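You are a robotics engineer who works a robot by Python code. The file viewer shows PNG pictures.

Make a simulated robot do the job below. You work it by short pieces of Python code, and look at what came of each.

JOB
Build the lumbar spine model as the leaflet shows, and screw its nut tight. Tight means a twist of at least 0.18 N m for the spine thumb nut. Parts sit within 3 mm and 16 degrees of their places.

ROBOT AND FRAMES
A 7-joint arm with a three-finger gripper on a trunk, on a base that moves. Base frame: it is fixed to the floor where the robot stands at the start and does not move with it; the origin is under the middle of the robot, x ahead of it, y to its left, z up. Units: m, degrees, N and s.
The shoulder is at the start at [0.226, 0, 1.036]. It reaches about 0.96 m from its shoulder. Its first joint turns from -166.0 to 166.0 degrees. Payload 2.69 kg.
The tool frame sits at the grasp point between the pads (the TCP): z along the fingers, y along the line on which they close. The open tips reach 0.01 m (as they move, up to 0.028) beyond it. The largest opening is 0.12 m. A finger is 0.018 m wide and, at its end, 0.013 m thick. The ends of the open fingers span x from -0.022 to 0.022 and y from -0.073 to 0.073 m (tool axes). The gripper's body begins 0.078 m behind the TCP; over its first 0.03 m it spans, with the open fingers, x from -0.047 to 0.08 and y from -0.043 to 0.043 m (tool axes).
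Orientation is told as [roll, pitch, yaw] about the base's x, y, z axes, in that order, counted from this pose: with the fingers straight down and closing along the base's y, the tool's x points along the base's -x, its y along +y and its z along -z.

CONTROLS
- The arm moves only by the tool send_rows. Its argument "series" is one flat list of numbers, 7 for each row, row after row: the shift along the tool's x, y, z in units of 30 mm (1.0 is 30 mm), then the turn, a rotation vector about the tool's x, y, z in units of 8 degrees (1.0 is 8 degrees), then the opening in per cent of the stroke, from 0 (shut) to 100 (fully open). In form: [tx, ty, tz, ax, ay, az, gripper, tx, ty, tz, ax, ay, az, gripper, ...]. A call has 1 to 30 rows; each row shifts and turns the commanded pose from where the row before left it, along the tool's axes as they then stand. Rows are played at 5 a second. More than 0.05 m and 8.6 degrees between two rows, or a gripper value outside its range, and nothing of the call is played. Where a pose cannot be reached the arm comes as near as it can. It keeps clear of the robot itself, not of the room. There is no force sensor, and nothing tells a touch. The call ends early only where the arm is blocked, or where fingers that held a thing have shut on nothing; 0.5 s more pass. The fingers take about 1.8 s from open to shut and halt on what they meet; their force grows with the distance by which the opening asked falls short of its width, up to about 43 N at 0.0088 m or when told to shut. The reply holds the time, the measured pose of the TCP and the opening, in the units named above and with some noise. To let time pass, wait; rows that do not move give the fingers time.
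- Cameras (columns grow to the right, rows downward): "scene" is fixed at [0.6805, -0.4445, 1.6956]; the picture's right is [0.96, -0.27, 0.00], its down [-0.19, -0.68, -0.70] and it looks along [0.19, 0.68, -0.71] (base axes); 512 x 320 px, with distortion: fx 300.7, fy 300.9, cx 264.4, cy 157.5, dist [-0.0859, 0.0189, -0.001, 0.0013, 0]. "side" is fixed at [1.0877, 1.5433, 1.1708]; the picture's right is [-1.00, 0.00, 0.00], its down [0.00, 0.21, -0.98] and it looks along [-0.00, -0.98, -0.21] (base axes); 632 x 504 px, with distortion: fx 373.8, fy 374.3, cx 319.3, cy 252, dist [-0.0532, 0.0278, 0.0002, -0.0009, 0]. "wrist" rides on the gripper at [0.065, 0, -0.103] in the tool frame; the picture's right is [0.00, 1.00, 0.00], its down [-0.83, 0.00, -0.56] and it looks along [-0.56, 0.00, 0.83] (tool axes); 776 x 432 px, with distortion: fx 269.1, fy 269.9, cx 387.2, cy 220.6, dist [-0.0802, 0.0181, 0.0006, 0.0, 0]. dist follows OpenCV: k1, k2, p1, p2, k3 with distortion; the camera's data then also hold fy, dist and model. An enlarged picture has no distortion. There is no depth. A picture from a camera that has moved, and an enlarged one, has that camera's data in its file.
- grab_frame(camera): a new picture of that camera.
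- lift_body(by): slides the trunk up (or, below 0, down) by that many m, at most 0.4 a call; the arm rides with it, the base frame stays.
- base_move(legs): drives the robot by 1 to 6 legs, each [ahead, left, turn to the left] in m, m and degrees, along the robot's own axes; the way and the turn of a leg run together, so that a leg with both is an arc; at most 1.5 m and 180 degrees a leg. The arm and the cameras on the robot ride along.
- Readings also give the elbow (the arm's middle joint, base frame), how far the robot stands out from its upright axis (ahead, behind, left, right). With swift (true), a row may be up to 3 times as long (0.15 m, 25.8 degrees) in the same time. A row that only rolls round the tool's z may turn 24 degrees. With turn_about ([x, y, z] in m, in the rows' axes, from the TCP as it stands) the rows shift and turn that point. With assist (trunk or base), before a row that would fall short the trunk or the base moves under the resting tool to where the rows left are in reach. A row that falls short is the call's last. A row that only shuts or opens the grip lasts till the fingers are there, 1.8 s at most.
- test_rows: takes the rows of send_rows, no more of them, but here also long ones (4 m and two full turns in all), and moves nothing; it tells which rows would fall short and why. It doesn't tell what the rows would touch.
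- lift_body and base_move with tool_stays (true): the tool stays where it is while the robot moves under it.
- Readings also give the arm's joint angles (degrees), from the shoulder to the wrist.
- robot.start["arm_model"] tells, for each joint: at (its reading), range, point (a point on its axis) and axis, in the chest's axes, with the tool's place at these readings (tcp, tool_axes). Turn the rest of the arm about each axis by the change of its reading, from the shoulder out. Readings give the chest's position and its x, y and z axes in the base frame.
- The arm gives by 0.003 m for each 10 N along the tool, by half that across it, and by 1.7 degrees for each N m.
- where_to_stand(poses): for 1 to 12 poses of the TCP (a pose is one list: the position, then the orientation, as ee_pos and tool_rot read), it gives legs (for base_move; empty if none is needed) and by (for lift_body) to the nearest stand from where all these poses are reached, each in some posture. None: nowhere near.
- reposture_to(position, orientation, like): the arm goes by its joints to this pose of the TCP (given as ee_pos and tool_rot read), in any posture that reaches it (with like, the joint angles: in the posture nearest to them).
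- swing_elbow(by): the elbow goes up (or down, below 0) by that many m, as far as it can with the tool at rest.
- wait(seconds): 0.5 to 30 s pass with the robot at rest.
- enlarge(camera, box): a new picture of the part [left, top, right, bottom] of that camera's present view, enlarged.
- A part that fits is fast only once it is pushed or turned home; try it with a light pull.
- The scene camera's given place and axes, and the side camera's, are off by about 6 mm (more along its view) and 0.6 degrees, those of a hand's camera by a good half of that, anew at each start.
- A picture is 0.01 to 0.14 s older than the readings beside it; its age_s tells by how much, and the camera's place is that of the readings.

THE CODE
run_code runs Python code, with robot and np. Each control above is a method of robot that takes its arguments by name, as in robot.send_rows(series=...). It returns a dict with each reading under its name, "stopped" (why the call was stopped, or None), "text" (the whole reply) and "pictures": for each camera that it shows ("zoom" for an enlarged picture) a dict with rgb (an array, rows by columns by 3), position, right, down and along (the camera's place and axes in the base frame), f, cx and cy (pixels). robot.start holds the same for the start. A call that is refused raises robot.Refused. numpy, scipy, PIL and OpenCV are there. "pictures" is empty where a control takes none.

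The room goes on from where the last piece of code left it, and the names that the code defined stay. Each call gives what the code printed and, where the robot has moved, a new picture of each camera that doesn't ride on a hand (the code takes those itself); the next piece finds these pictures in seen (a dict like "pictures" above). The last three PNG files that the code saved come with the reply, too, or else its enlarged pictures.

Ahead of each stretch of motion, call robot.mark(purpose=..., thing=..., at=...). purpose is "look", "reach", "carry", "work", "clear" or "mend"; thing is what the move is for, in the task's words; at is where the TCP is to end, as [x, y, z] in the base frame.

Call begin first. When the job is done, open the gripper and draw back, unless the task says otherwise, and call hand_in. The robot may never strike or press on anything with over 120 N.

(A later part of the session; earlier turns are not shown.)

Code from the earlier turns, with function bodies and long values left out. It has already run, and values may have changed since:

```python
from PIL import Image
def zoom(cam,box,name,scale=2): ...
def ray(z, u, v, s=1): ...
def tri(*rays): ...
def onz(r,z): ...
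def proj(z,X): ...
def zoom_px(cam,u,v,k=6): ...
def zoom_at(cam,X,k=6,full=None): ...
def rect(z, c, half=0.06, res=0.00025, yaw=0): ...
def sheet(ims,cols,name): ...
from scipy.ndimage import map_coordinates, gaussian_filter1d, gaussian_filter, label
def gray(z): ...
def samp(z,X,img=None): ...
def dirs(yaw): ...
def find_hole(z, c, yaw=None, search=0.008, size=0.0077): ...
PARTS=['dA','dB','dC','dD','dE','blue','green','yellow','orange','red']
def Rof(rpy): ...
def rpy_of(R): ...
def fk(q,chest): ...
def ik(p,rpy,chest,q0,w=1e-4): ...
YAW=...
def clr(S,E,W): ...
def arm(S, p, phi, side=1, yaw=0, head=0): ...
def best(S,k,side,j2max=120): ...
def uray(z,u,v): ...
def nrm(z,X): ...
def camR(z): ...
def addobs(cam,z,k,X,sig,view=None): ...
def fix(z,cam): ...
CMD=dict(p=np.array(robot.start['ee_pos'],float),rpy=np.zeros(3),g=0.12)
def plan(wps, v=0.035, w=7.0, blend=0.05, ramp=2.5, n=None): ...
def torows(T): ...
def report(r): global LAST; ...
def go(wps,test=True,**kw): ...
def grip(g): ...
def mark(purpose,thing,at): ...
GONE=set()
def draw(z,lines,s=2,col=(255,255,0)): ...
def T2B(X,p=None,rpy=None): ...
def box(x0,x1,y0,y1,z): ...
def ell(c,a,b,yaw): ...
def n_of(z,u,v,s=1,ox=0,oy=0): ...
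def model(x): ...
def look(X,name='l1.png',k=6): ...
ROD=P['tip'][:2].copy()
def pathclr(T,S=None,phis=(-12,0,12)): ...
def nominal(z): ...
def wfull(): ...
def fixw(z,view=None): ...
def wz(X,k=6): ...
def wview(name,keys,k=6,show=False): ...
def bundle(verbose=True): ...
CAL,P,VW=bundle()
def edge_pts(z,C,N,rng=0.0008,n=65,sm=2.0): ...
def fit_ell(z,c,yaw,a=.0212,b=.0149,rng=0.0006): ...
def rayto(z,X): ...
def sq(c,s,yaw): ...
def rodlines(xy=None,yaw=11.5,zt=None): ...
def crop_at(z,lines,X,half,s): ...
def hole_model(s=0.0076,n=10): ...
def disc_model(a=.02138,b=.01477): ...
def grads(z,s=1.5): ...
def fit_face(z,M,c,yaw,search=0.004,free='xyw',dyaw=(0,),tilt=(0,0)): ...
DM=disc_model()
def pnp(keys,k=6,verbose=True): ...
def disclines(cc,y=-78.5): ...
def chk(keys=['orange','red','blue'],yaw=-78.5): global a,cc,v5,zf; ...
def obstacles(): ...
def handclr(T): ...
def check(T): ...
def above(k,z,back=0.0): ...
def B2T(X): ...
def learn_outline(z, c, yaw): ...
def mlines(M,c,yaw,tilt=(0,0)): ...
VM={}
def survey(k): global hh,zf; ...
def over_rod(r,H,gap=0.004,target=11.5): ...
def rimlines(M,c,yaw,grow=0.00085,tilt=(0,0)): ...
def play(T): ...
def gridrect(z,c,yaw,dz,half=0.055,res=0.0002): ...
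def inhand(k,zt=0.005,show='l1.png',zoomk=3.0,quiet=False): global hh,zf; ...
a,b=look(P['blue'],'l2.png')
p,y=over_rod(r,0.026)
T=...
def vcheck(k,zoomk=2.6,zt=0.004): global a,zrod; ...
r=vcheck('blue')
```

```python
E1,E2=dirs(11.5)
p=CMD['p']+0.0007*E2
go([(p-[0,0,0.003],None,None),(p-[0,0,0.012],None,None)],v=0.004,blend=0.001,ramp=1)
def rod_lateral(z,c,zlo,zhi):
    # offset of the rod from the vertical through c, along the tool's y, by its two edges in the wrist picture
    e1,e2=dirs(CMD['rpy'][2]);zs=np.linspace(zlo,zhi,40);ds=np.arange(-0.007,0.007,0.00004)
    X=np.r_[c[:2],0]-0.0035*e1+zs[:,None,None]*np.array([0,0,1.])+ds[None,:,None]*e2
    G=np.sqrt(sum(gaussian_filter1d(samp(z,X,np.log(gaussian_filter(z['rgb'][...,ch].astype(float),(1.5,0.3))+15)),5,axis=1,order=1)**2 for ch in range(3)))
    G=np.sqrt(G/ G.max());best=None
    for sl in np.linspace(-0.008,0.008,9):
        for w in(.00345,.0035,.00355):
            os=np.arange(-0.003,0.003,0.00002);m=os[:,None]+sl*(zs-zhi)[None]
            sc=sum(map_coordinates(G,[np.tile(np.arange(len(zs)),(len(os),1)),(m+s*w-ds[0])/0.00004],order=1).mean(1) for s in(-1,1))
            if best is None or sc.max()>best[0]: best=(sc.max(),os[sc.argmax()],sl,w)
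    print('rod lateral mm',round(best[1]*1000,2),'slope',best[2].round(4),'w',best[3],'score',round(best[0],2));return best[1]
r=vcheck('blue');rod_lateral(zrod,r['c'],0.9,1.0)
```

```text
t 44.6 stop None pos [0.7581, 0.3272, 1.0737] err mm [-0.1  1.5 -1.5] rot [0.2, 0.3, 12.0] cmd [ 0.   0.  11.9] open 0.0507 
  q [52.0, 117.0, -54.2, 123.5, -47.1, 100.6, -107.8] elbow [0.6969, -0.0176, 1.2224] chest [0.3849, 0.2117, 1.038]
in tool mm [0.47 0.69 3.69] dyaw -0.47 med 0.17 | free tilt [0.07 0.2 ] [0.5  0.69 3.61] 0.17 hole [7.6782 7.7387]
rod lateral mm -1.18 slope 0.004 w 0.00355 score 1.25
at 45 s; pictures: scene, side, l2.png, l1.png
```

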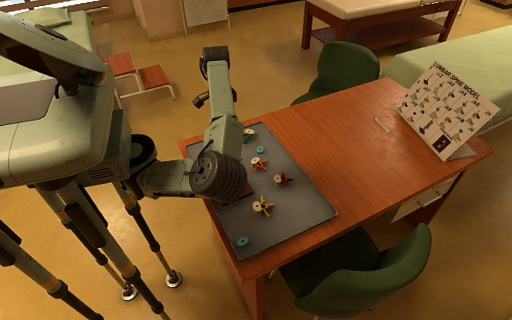

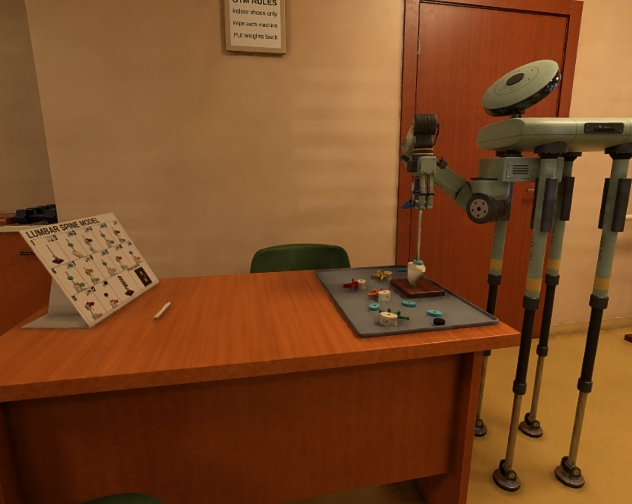

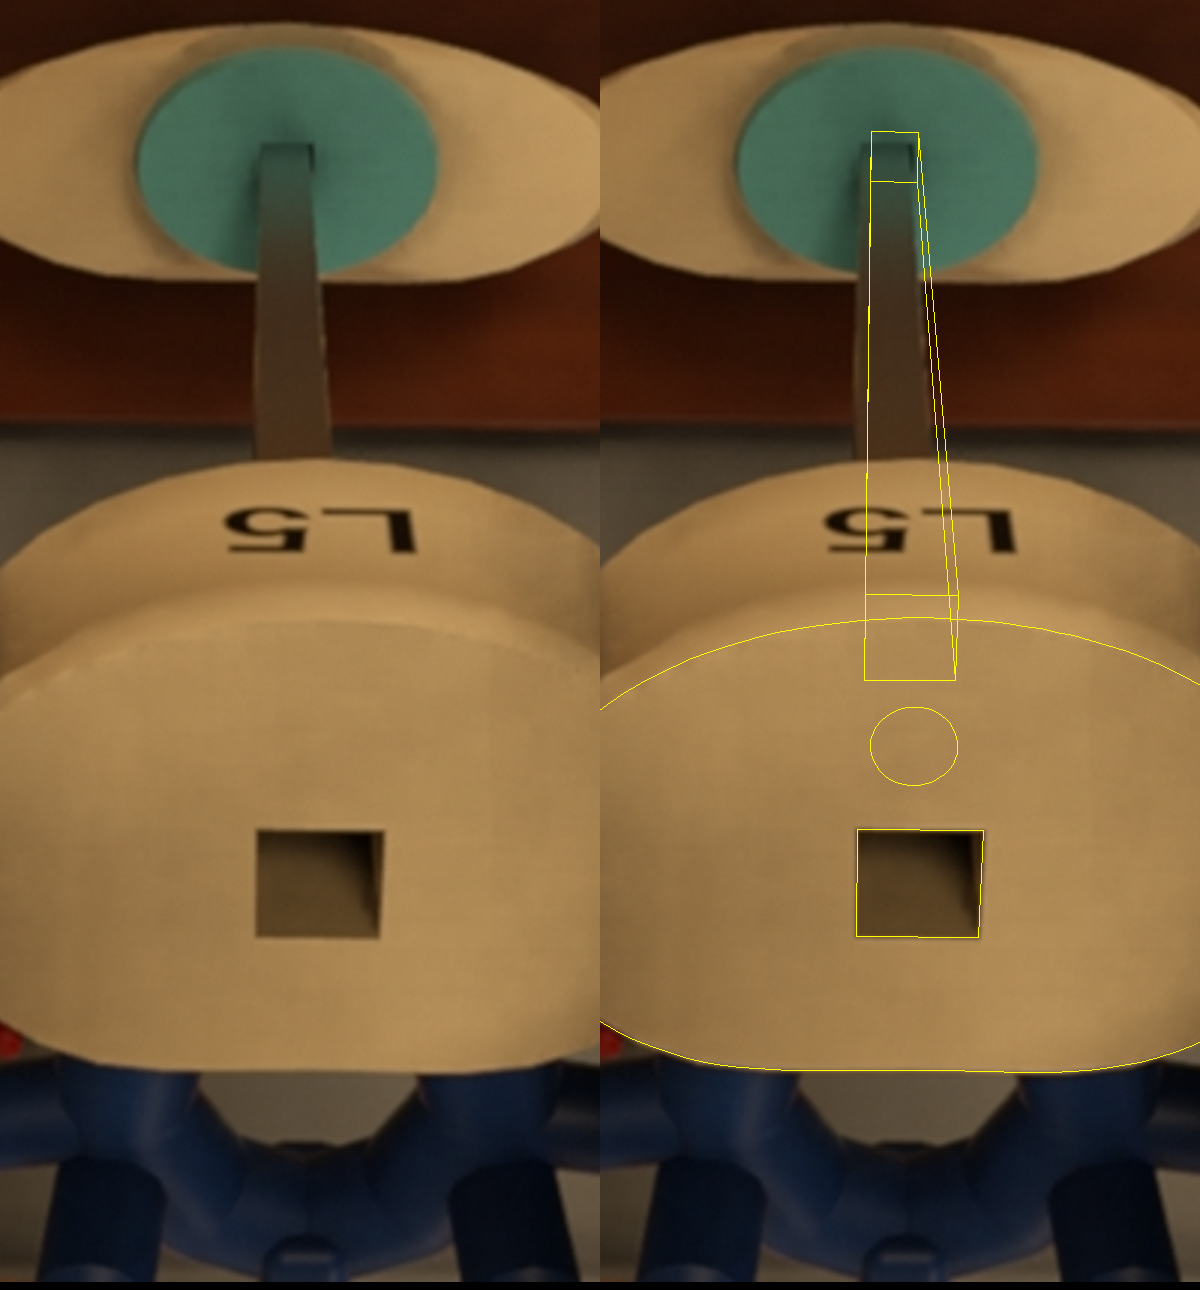

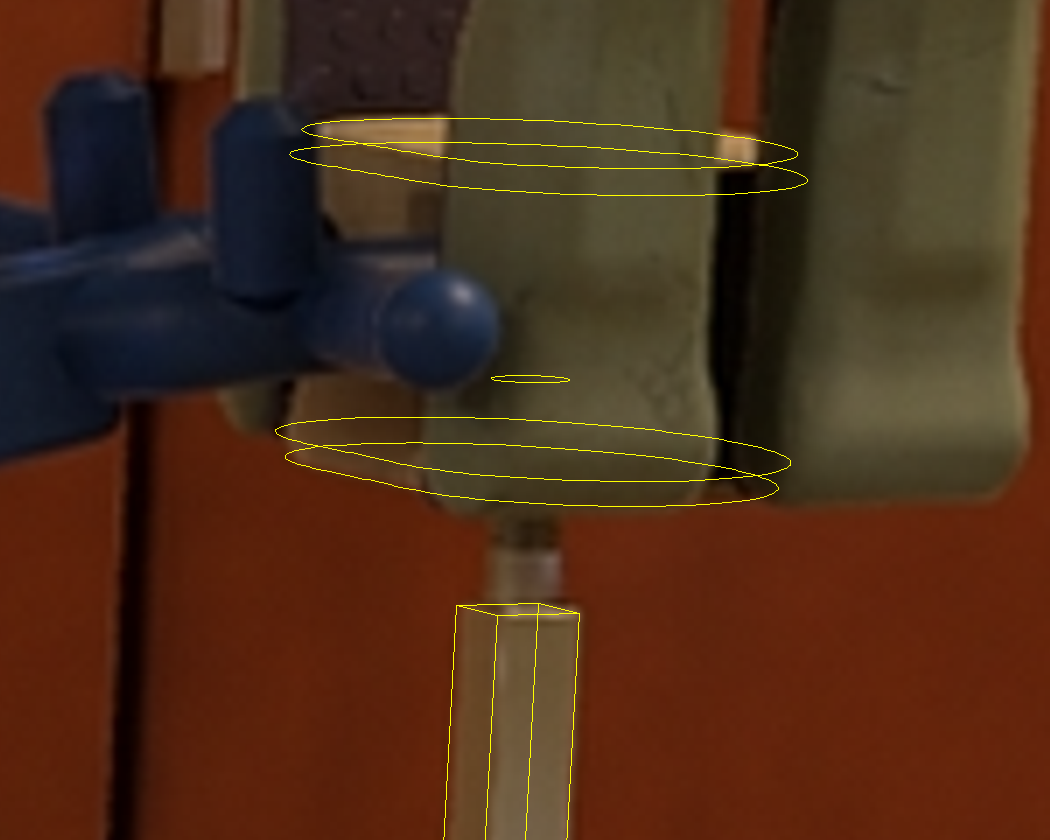

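```python
p=CMD['p']-0.00055*E2+0.00025*E1
go([(p-[0,0,0.003],None,None),(p-[0,0,0.0145],None,None)],v=0.003,blend=0.001,ramp=1)
r=vcheck('blue');rod_lateral(zrod,r['c'],0.89,0.985)
```

```text
t 46.2 stop None pos [0.7589, 0.3252, 1.0608] err mm [ 0.3 -0.   0.1] rot [0.0, 0.3, 12.0] cmd [ 0.   0.  11.9] open 0.0507 
  q [52.1, 115.9, -55.6, 125.0, -48.4, 99.6, -107.6] elbow [0.6998, -0.0224, 1.2125] chest [0.3845, 0.2117, 1.0381]
in tool mm [0.46 0.68 3.7 ] dyaw -0.42 med 0.2 | free tilt [-0.2   0.24] [0.51 0.69 3.59] 0.2 hole [7.7101 7.7335]
rod lateral mm 0.38 slope 0.008 w 0.0035 score 1.14
at 46 s; pictures: scene, side, l2.png, l1.png
```

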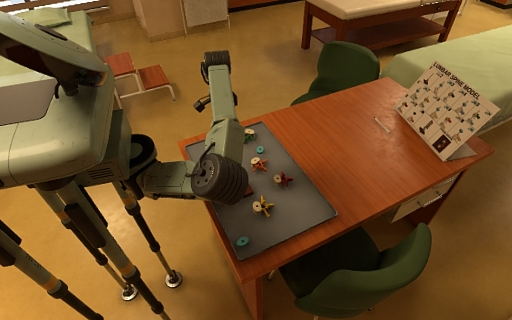

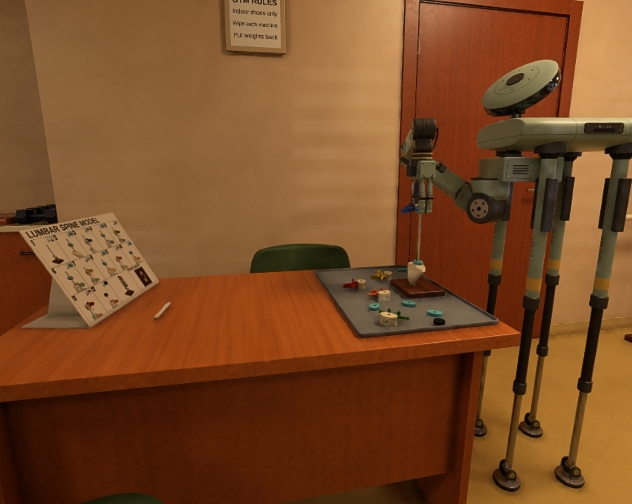

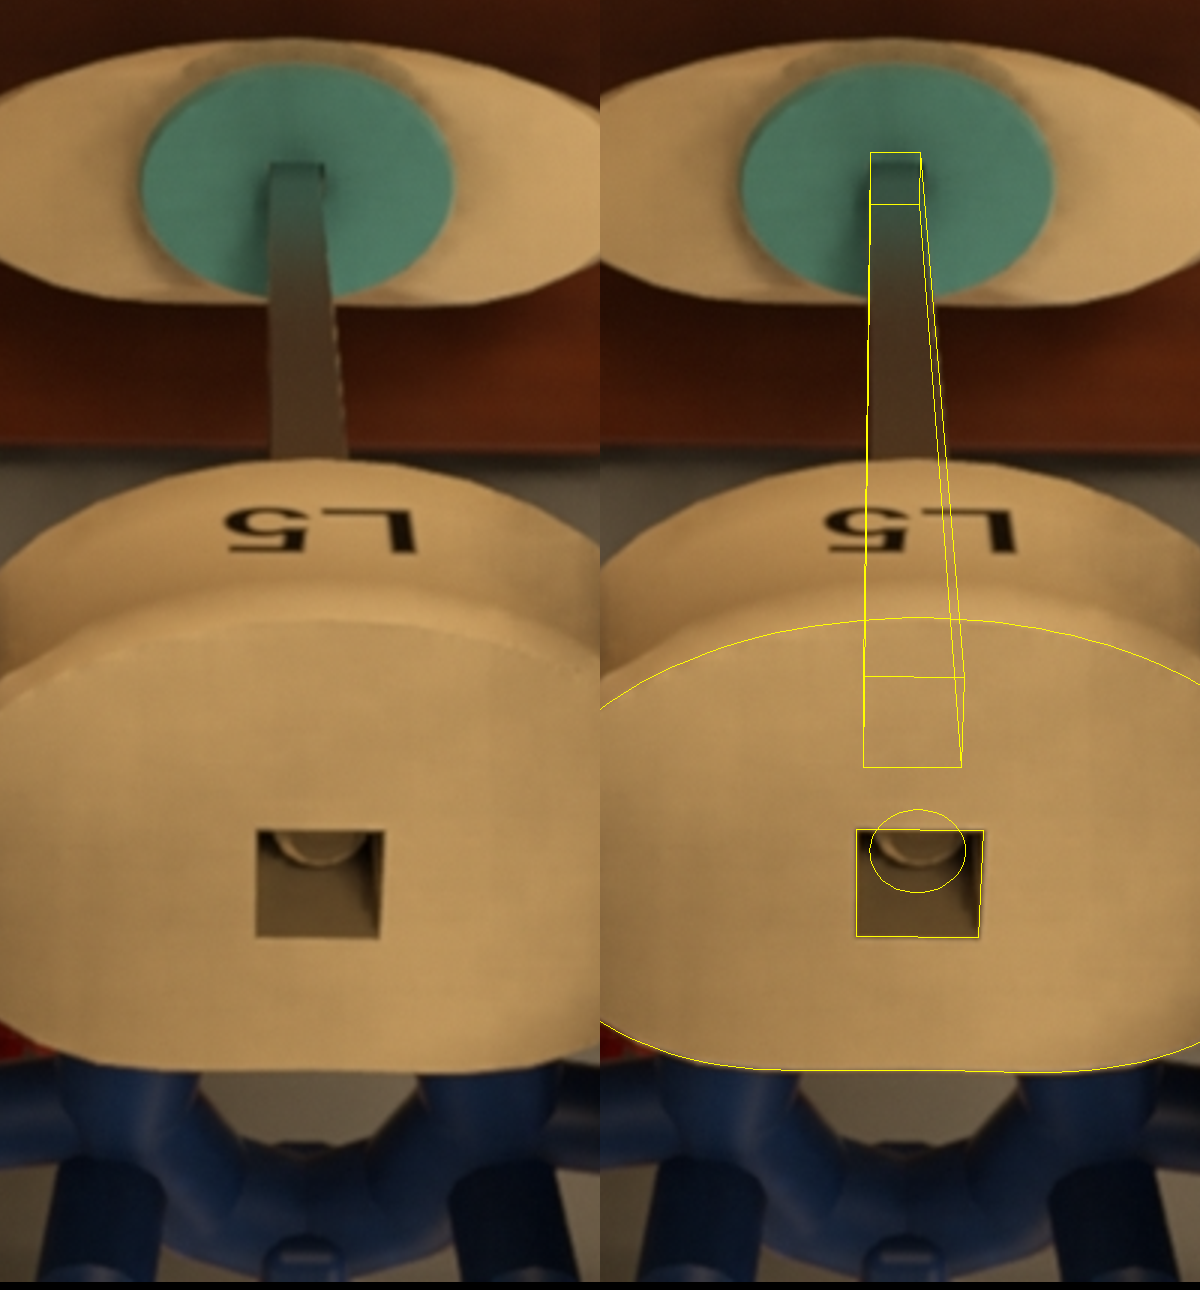

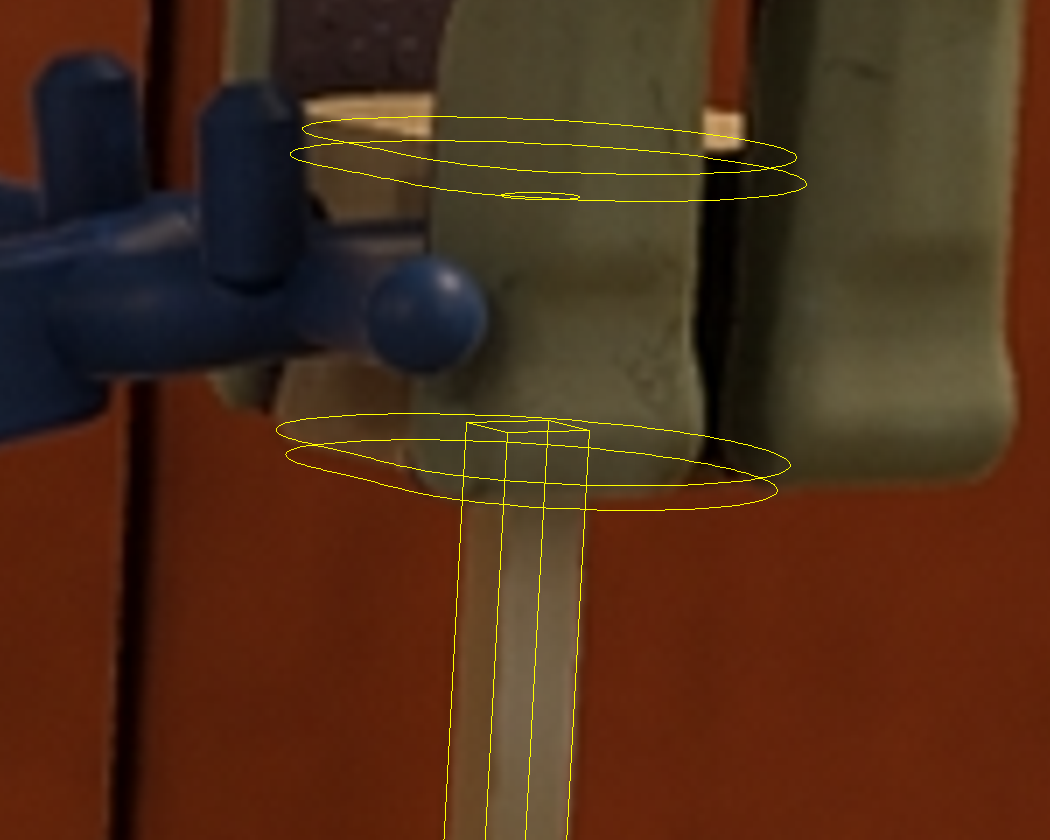

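```python
p=CMD['p']+0.0001*E2-0.0001*E1
go([(p-[0,0,0.008],None,None)],v=0.004,ramp=1)
r=vcheck('blue');AREF=a;ZREF=fixw(wz(T2B([0,0,0.003]),6));RREF=dict(r);CREF=dict(CMD)
crop_at(ZREF,mlines(VM['blue'],r['c'],r['yaw'])+rodlines(r['c'][:2]),r['c'],(90,90),4).save('l2.png')
if LAST['ee_pos'][2]-CMD['p'][2]<0.002 and abs(B2T(r['c'])[2]-0.0037)<0.001:
    go([(np.r_[p[:2],0.9835],None,None)],v=0.012,ramp=2.5)
a=zoom_at('side',P['tip']-[0,0,.11],4.5);draw(fix(a,'side'),rodlines()[:3],2).save('l3.png')
```

```text
t 47.0 stop None pos [0.7597, 0.3259, 1.0528] err mm [1.3 0.6 0.1] rot [0.1, 0.3, 12.0] cmd [ 0.   0.  11.9] open 0.0507 
  q [52.3, 115.3, -56.2, 126.1, -49.1, 98.9, -107.4] elbow [0.702, -0.0258, 1.2092] chest [0.3846, 0.2118, 1.0381]
in tool mm [0.45 0.7  3.71] dyaw -0.43 med 0.19 | free tilt [-0.35  0.35] [0.53 0.71 3.54] 0.18 hole [7.2597 7.6819]
t 49.2 stop None pos [0.7591, 0.3258, 0.983] err mm [ 0.7  0.5 -0.5] rot [0.2, 0.2, 12.0] cmd [ 0.   0.  11.9] open 0.0507 
  q [50.5, 108.6, -63.1, 133.5, -57.8, 95.3, -103.3] elbow [0.7207, -0.0281, 1.1671] chest [0.3846, 0.2115, 1.0378]
at 49 s; pictures: scene, side, l1.png, l2.png, l3.png
```

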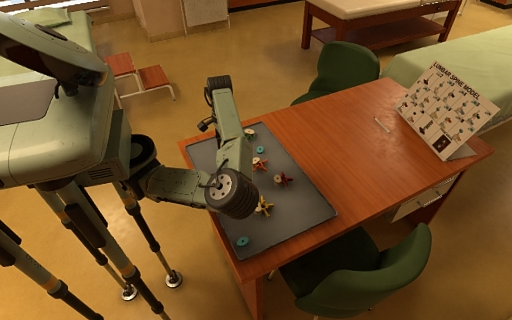

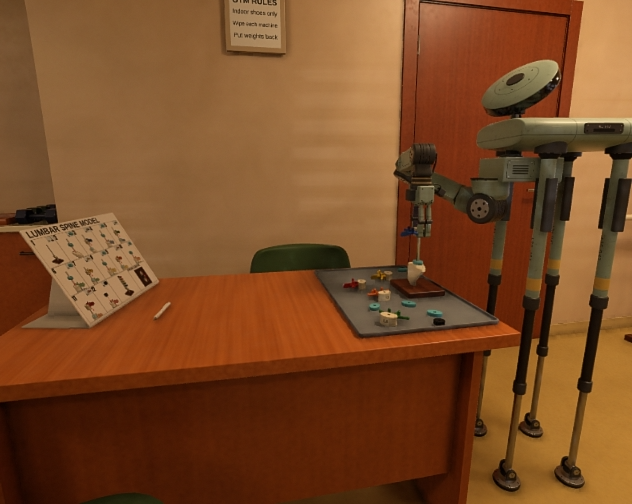

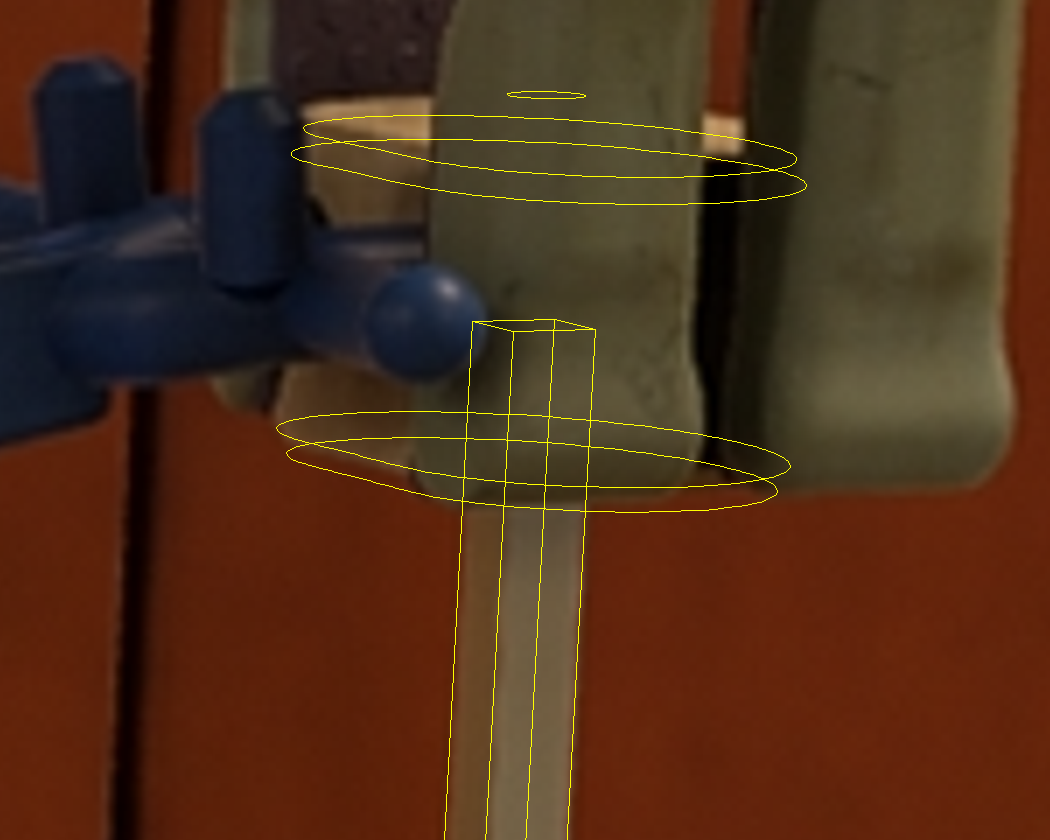

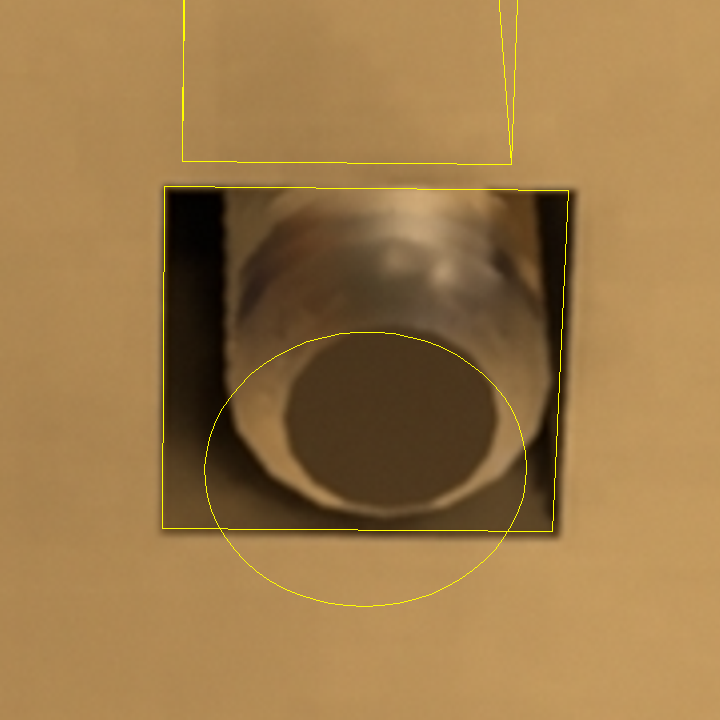

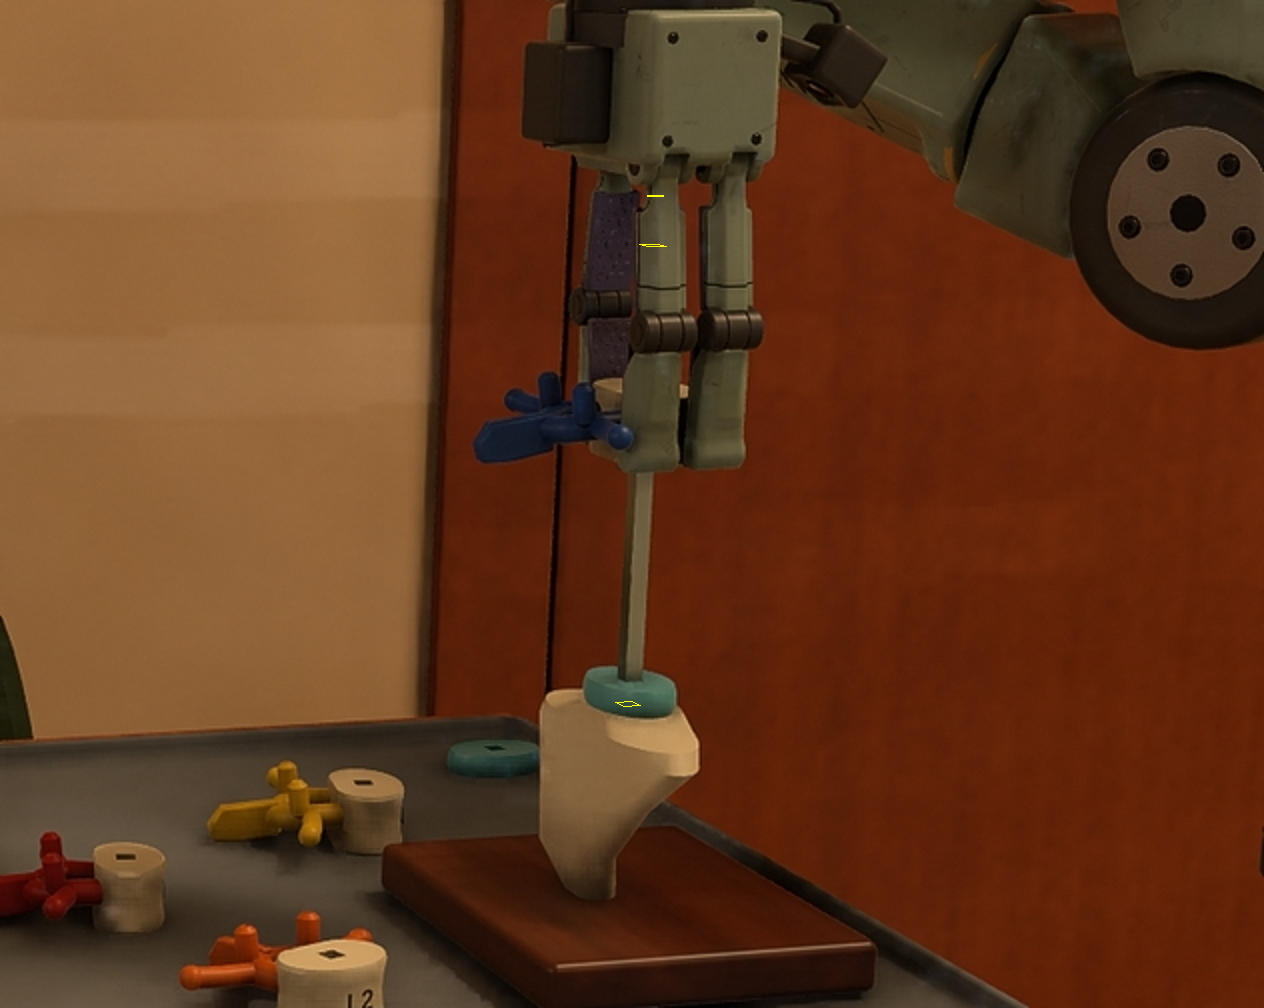

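```python
VERT_XY=CMD['p'][:2].copy()
mark('clear','blue vertebra L5',CMD['p'])
grip(0.060)
NV=1
def stack(name='l1.png'):
    a=zoom_at('side',P['tip']-[0,0,.11],5.5);c=P['tip'][:2]
    L=rodlines()[:2]
    for i in range(6):
        for dz in(0,0.01): L.append([np.r_[c,0.8605+0.036*i+dz]+np.array([-0.966,0.26,0])*s for s in(0.022,0.04)])
    draw(fix(a,'side'),L,2).crop((250,0,1050,1008)).save(name)
stack()
T=plan([(CMD['p']+0.06*E1+[0,0,0.03],8,0.06),([0.845,0.42,1.01],-15,0.055),(above('dC',0.92),-27.6,0.048),(above('dC',0.82),None,None)],blend=0.05)
check(T)
for t in T: print(t[:3].round(3),[arm(np.array([.4846,.211,1.038]),t[:3],ph)['E'].round(2) for ph in(0,)])
```

```text
t 49.8 stop None pos [0.7577, 0.3277, 0.9838] err mm [-0.7  2.4  0.3] rot [0.2, 0.2, 12.0] cmd [ 0.   0.  11.9] open 0.0605 
  q [50.3, 108.7, -63.2, 133.4, -57.8, 95.2, -103.3] elbow [0.7212, -0.0292, 1.1685] chest [0.3848, 0.2119, 1.0378]
13 every row is in reach 
arm [103, 113, 122, 119, 112, 99, 78, 58, 40, 30, 27, 26, 26] 
hand [13, 23, 38, 46, 55, 71, 63, 49, 50, 53, 35, 18, 12]
[0.768 0.327 0.989] [array([ 0.75, -0.02,  1.13])]
[0.788 0.331 0.999] [array([ 0.75, -0.01,  1.14])]
[0.814 0.347 1.01 ] [array([0.76, 0.  , 1.14])]
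[0.828 0.371 1.012] [array([0.78, 0.03, 1.14])]
[0.836 0.395 1.009] [array([0.79, 0.05, 1.14])]
[0.838 0.42  0.996] [array([0.8 , 0.07, 1.13])]
[0.833 0.441 0.971] [array([0.81, 0.09, 1.12])]
[0.826 0.456 0.942] [array([0.82, 0.1 , 1.11])]
[0.82  0.466 0.911] [array([0.83, 0.11, 1.09])]
[0.818 0.47  0.878] [array([0.83, 0.11, 1.08])]
[0.818 0.47  0.849] [array([0.83, 0.11, 1.06])]
[0.818 0.47  0.83 ] [array([0.83, 0.11, 1.05])]
[0.818 0.47  0.82 ] [array([0.83, 0.11, 1.05])]
at 50 s; pictures: scene, side, l1.png
```

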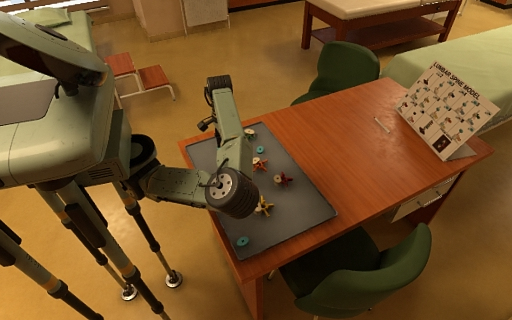

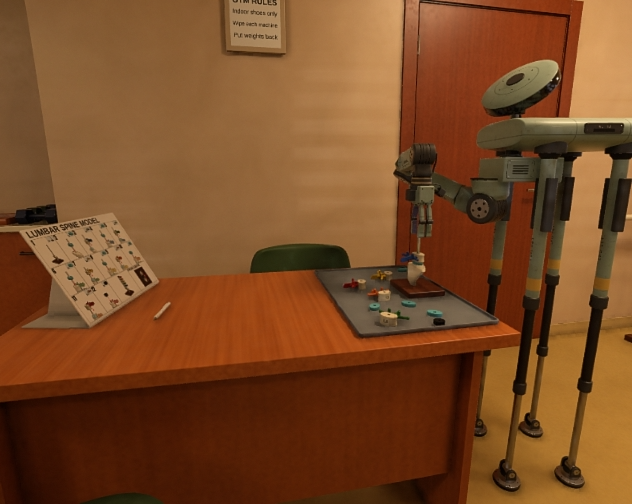

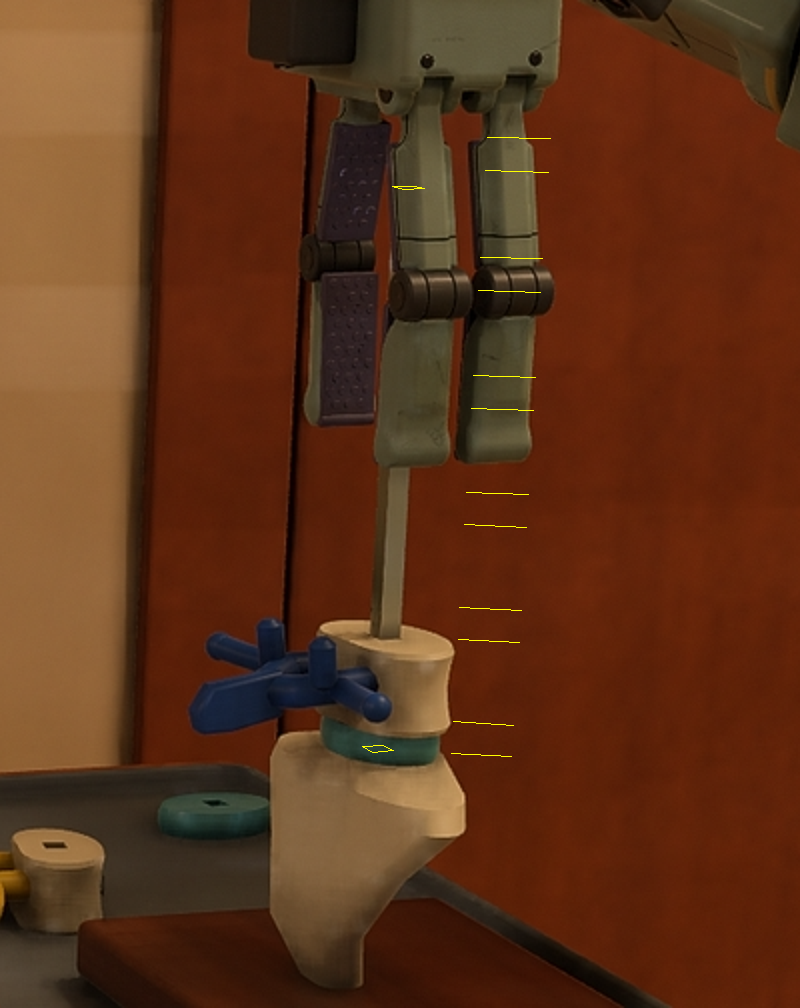

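```python
SYS=np.array([-0.0006,-0.0001,0.0005])
def above(k,z,back=0.0): return np.r_[(P[k]-back*dirs(YAW[k])[0]+SYS)[:2],z]
def armnow():
    q=np.array(LAST['joint angles']);ch=np.array(LAST['chest position']);Rc=np.array(LAST['chest axes']).T
    _,_,js=fk(q,np.zeros(3));js=js@Rc.T+ch
    W=js[5];fa=(W-js[4])/np.linalg.norm(W-js[4]);F=W-fa*np.linspace(0,.36,50)[:,None]
    d=np.linalg.norm(F[:,:2]-P['tip'][:2],axis=1);i=d.argmin()
    print('forearm axis: level distance to rod',d[i].round(3),'at z',F[i,2].round(3),'| elbow',np.linalg.norm(js[3][:2]-P['tip'][:2]).round(3),js[3][2].round(3))
for k in PARTS[:5]: VM[k]=DM
T=plan([(CMD['p']+0.06*E1+[0,0,0.03],8,0.06),([0.845,0.42,1.01],-15,0.055),(above('dC',0.93),-27.6,0.045),(above('dC',0.86),None,None)],blend=0.05,ramp=3)
mark('reach','second disc',above('dC',0.796))
play(T);armnow()
r,r2=inhand('dC',CMD['p'][2]-P['dC'][2],zoomk=5)
```

```text
t 52.8 stop None pos [0.8184, 0.4729, 0.8593] err mm [ 1.7  2.9 -0.7] rot [-0.1, 0.1, -27.7] cmd [  0.    0.  -27.6] open 0.0463 
  q [21.9, 105.8, -90.3, 118.8, -76.1, 82.2, -56.8] elbow [0.818, 0.1154, 1.1349] chest [0.3848, 0.2118, 1.0376]
forearm axis: level distance to rod 0.074 at z 1.114 | elbow 0.222 1.135
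in tool mm [ 0.24 -2.28 85.29] dyaw -0.12 med 0.12 | free tilt [ 0.24 -0.06] [ 0.24 -2.28 85.32] 0.13 hole None
at 53 s; pictures: scene, side, l1.png
```

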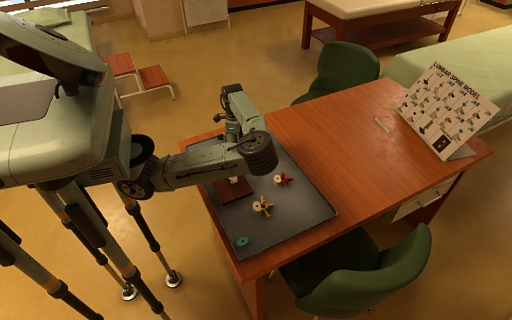

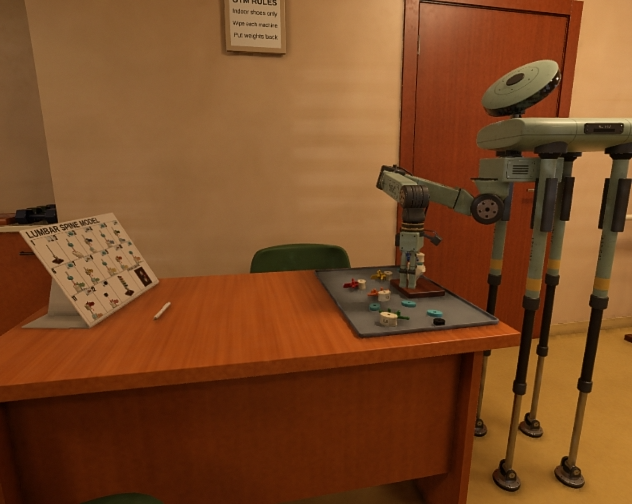

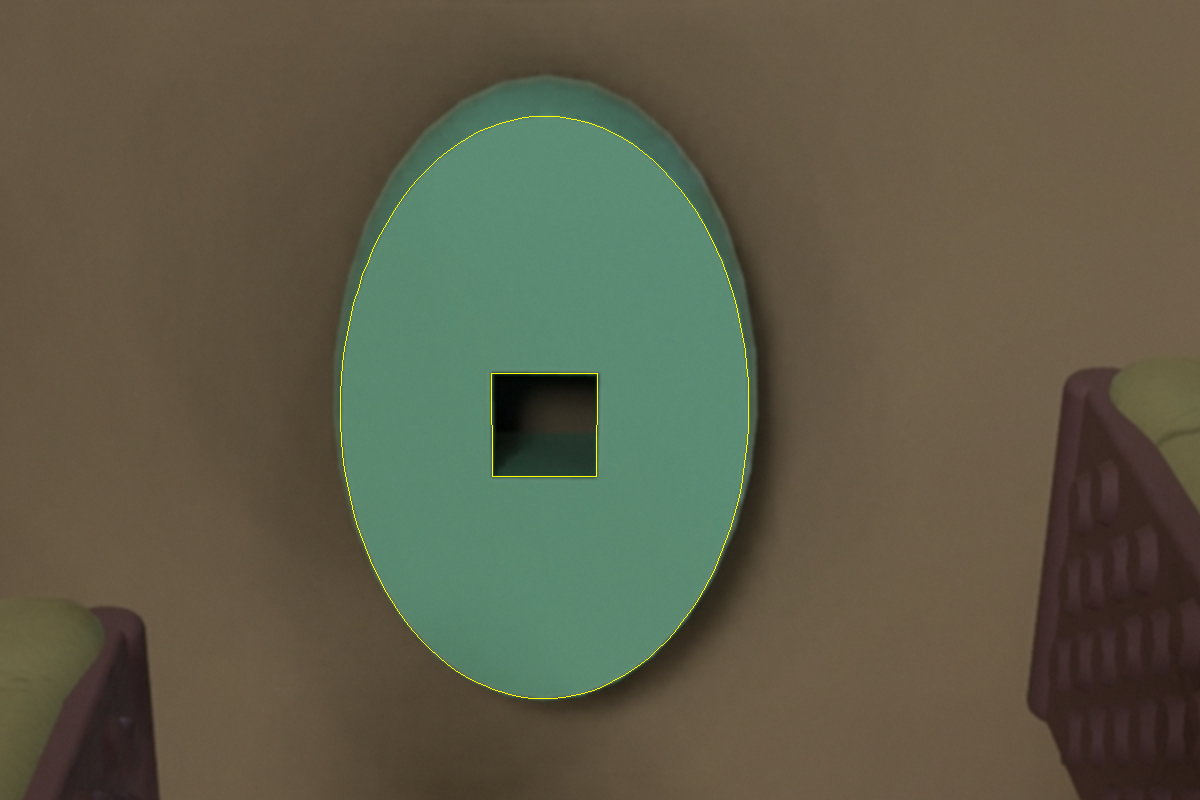

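```python
go([(T2B([0.0002,-0.0013,0.0645]),None,None)],v=0.02)
grip(0.022)
r,r2=inhand('dC',0.0205,zoomk=4)
a,b=look(P['dC'],'l2.png');armnow()
zoom('side',[360,160,510,300],'l3.png',1.5)
```

```text
t 54.2 stop None pos [0.8164, 0.4693, 0.7944] err mm [ 0.5  0.4 -1.1] rot [-0.1, 0.1, -27.7] cmd [  0.    0.  -27.6] open 0.0463 
  q [21.0, 101.5, -97.9, 120.1, -83.6, 77.5, -55.2] elbow [0.8264, 0.1167, 1.1052] chest [0.3849, 0.2119, 1.0376]
t 55.4 stop None pos [0.8163, 0.4693, 0.7945] err mm [ 0.4  0.4 -1. ] rot [-0.1, 0.1, -27.7] cmd [  0.    0.  -27.6] open 0.0278 
  q [21.0, 101.5, -97.9, 120.1, -83.6, 77.5, -55.2] elbow [0.8264, 0.1167, 1.1052] chest [0.3848, 0.2118, 1.0376]
in tool mm [ 0.56  1.44 20.69] dyaw -0.36 med 0.21 | free tilt [ 0.6  -0.07] [ 0.52  1.43 20.77] 0.18 hole None
forearm axis: level distance to rod 0.076 at z 1.061 | elbow 0.222 1.105
at 55 s; pictures: scene, side, l1.png, l2.png, l3.png
```

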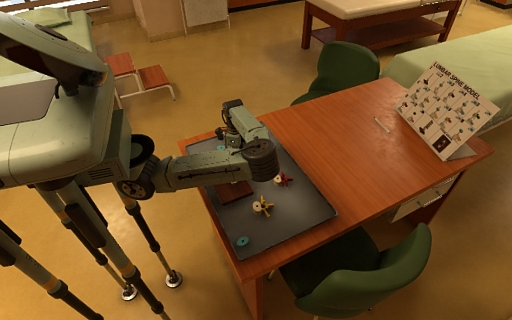

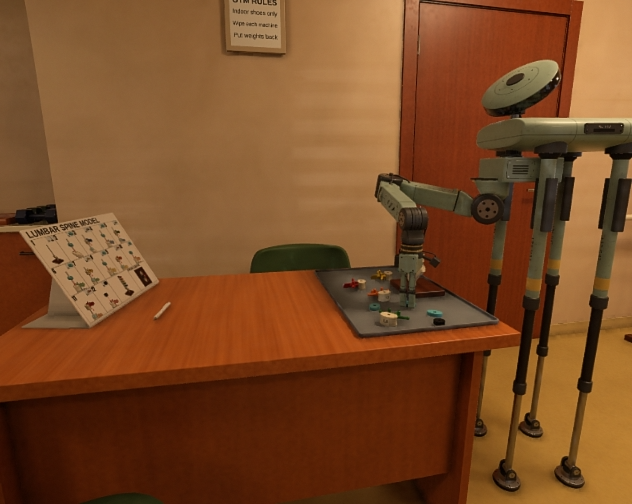

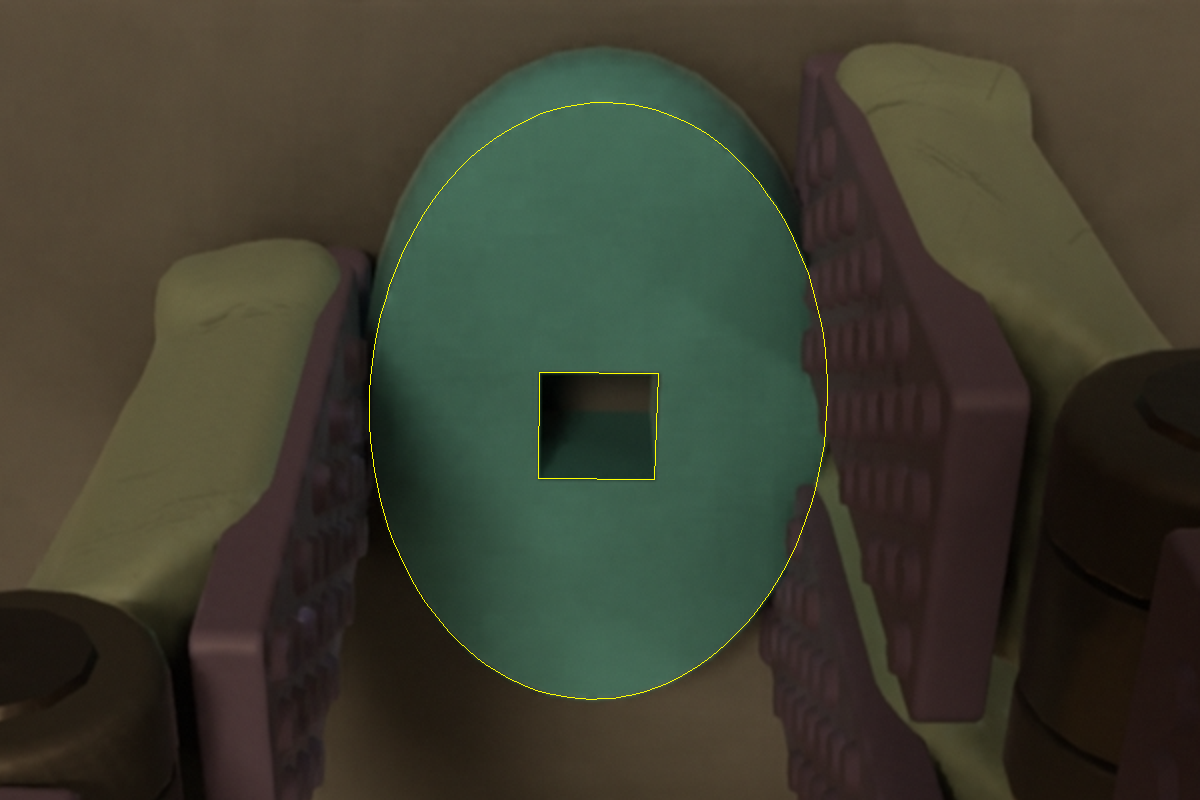

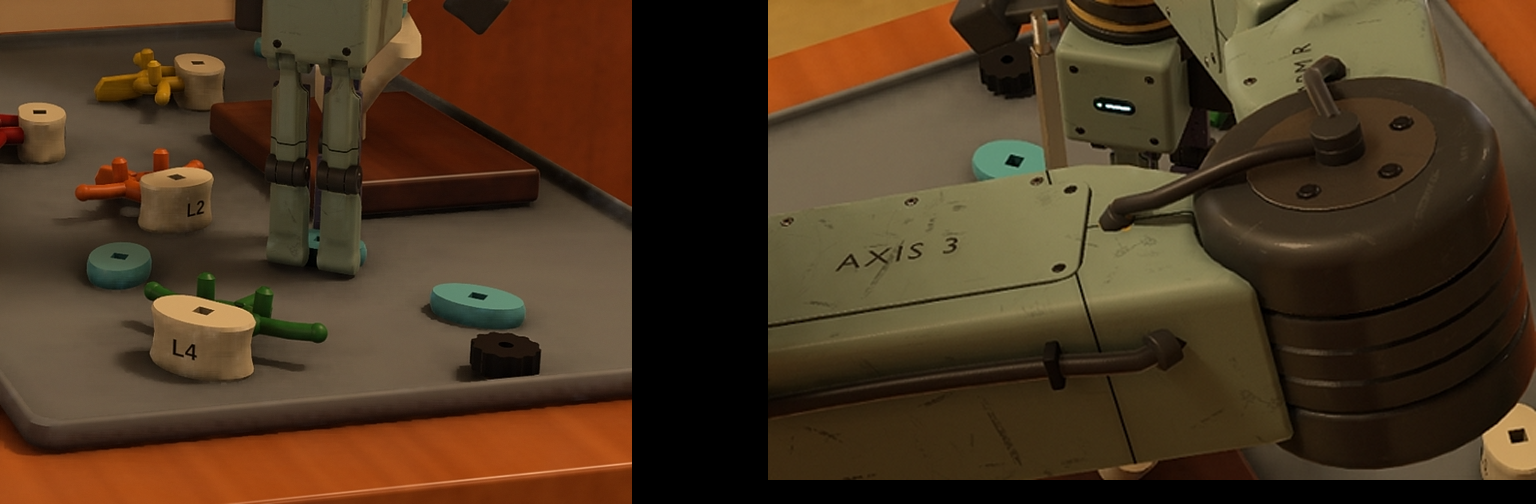

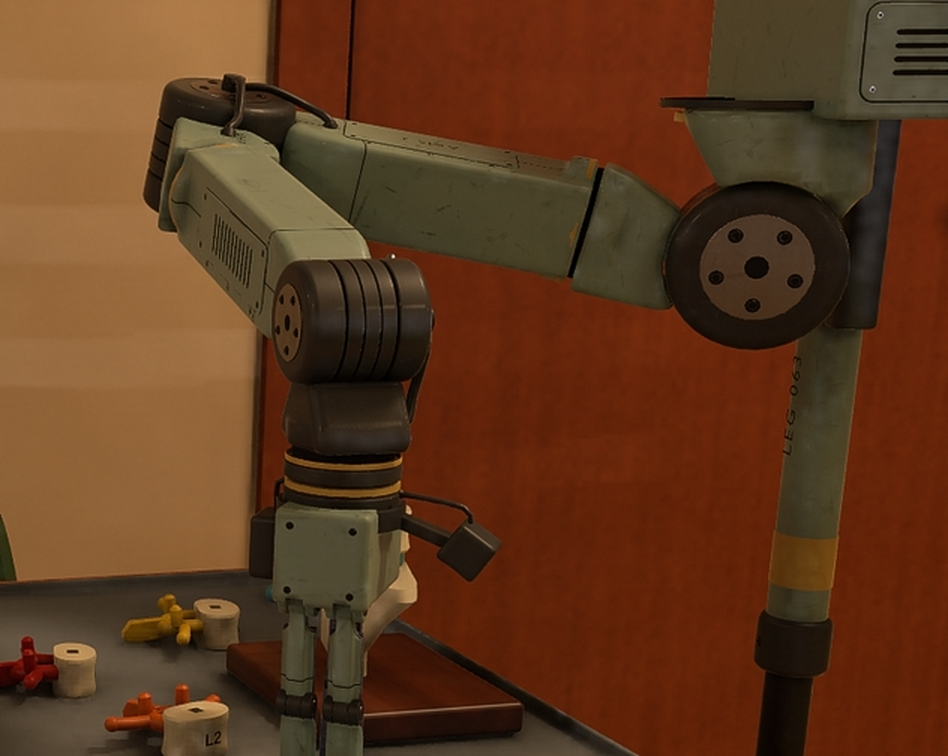

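```python
GONE.add('dC')
SYS=np.array([-0.0006,-0.0001,-0.0004])
p,y=over_rod(r,0.010,0.004,-78.5);print(p,y)
T=plan([(CMD['p']+[0,0,0.08],None,None),([0.815,0.44,1.0],-60,None),([0.79,0.385,1.105],y,None),(p+[0,0,0.02],None,None),(p,None,None)],v=0.032,blend=[0.04,0.06,0.04,0.016],ramp=3.5)
check(T)
mark('carry','second disc',[*p[:2],0.984])
play(T)
def dcheck(k,zlo=None):
    global a,zrod
    r,r2=inhand(k,0.0207,show=None,zoomk=4)
    zrod=z=fixw(wz(T2B([0,0,0.05]),3.2))
    A=np.array(crop_at(z,mlines(DM,r['c'],r['yaw'])+rodlines(r['c'][:2]),T2B([0,0,0.05]),(100,215),2))
    a=zoom_at('side',P['tip']);ci=np.r_[P['tip'][:2],r['c'][2]]
    B=np.array(crop_at(fix(a,'side'),[ell(ci,.02138,.01477,-78.5),ell(ci-[0,0,.01],.02138,.01477,-78.5),ell(ci-[0,0,.005],.0228,.0158,-78.5)]+rodlines(),ci-[0,0,.018],(60,60),7))
    Image.fromarray(np.hstack([A[:840],B[:840]])).save('l1.png')
    rod_lateral(zrod,r['c'],0.8605+0.036*NV+0.008,max(r['c'][2]-0.085,0.8605+0.036*NV+0.02))
    return r
r=dcheck('dC')
```

```text
[0.7565 0.325  1.0872] -78.14
17 every row is in reach 
arm [23, 24, 25, 27, 34, 45, 59, 76, 94, 114, 134, 154, 170, 182, 191, 187, 182] 
hand [22, 22, 34, 59, 58, 53, 57, 68, 63, 71, 64, 50, 36, 27, 26, 15, 10]
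t 59.3 stop None pos [0.7547, 0.3259, 1.0876] err mm [-1.8  0.9  0.4] rot [-0.4, 0.0, -78.5] cmd [  0.    0.  -78.1] open 0.0278 
  q [49.3, 114.5, -51.8, 122.0, -47.4, 105.0, -14.8] elbow [0.7105, -0.0133, 1.2066] chest [0.3847, 0.2118, 1.0377]
in tool mm [ 0.56  1.44 20.8 ] dyaw -0.47 med 0.22 | free tilt [ 1.15 -0.39] [ 0.42  1.41 21.12] 0.18 hole None
rod lateral mm 1.04 slope -0.006 w 0.00355 score 1.44
at 59 s; pictures: scene, side, l1.png
```

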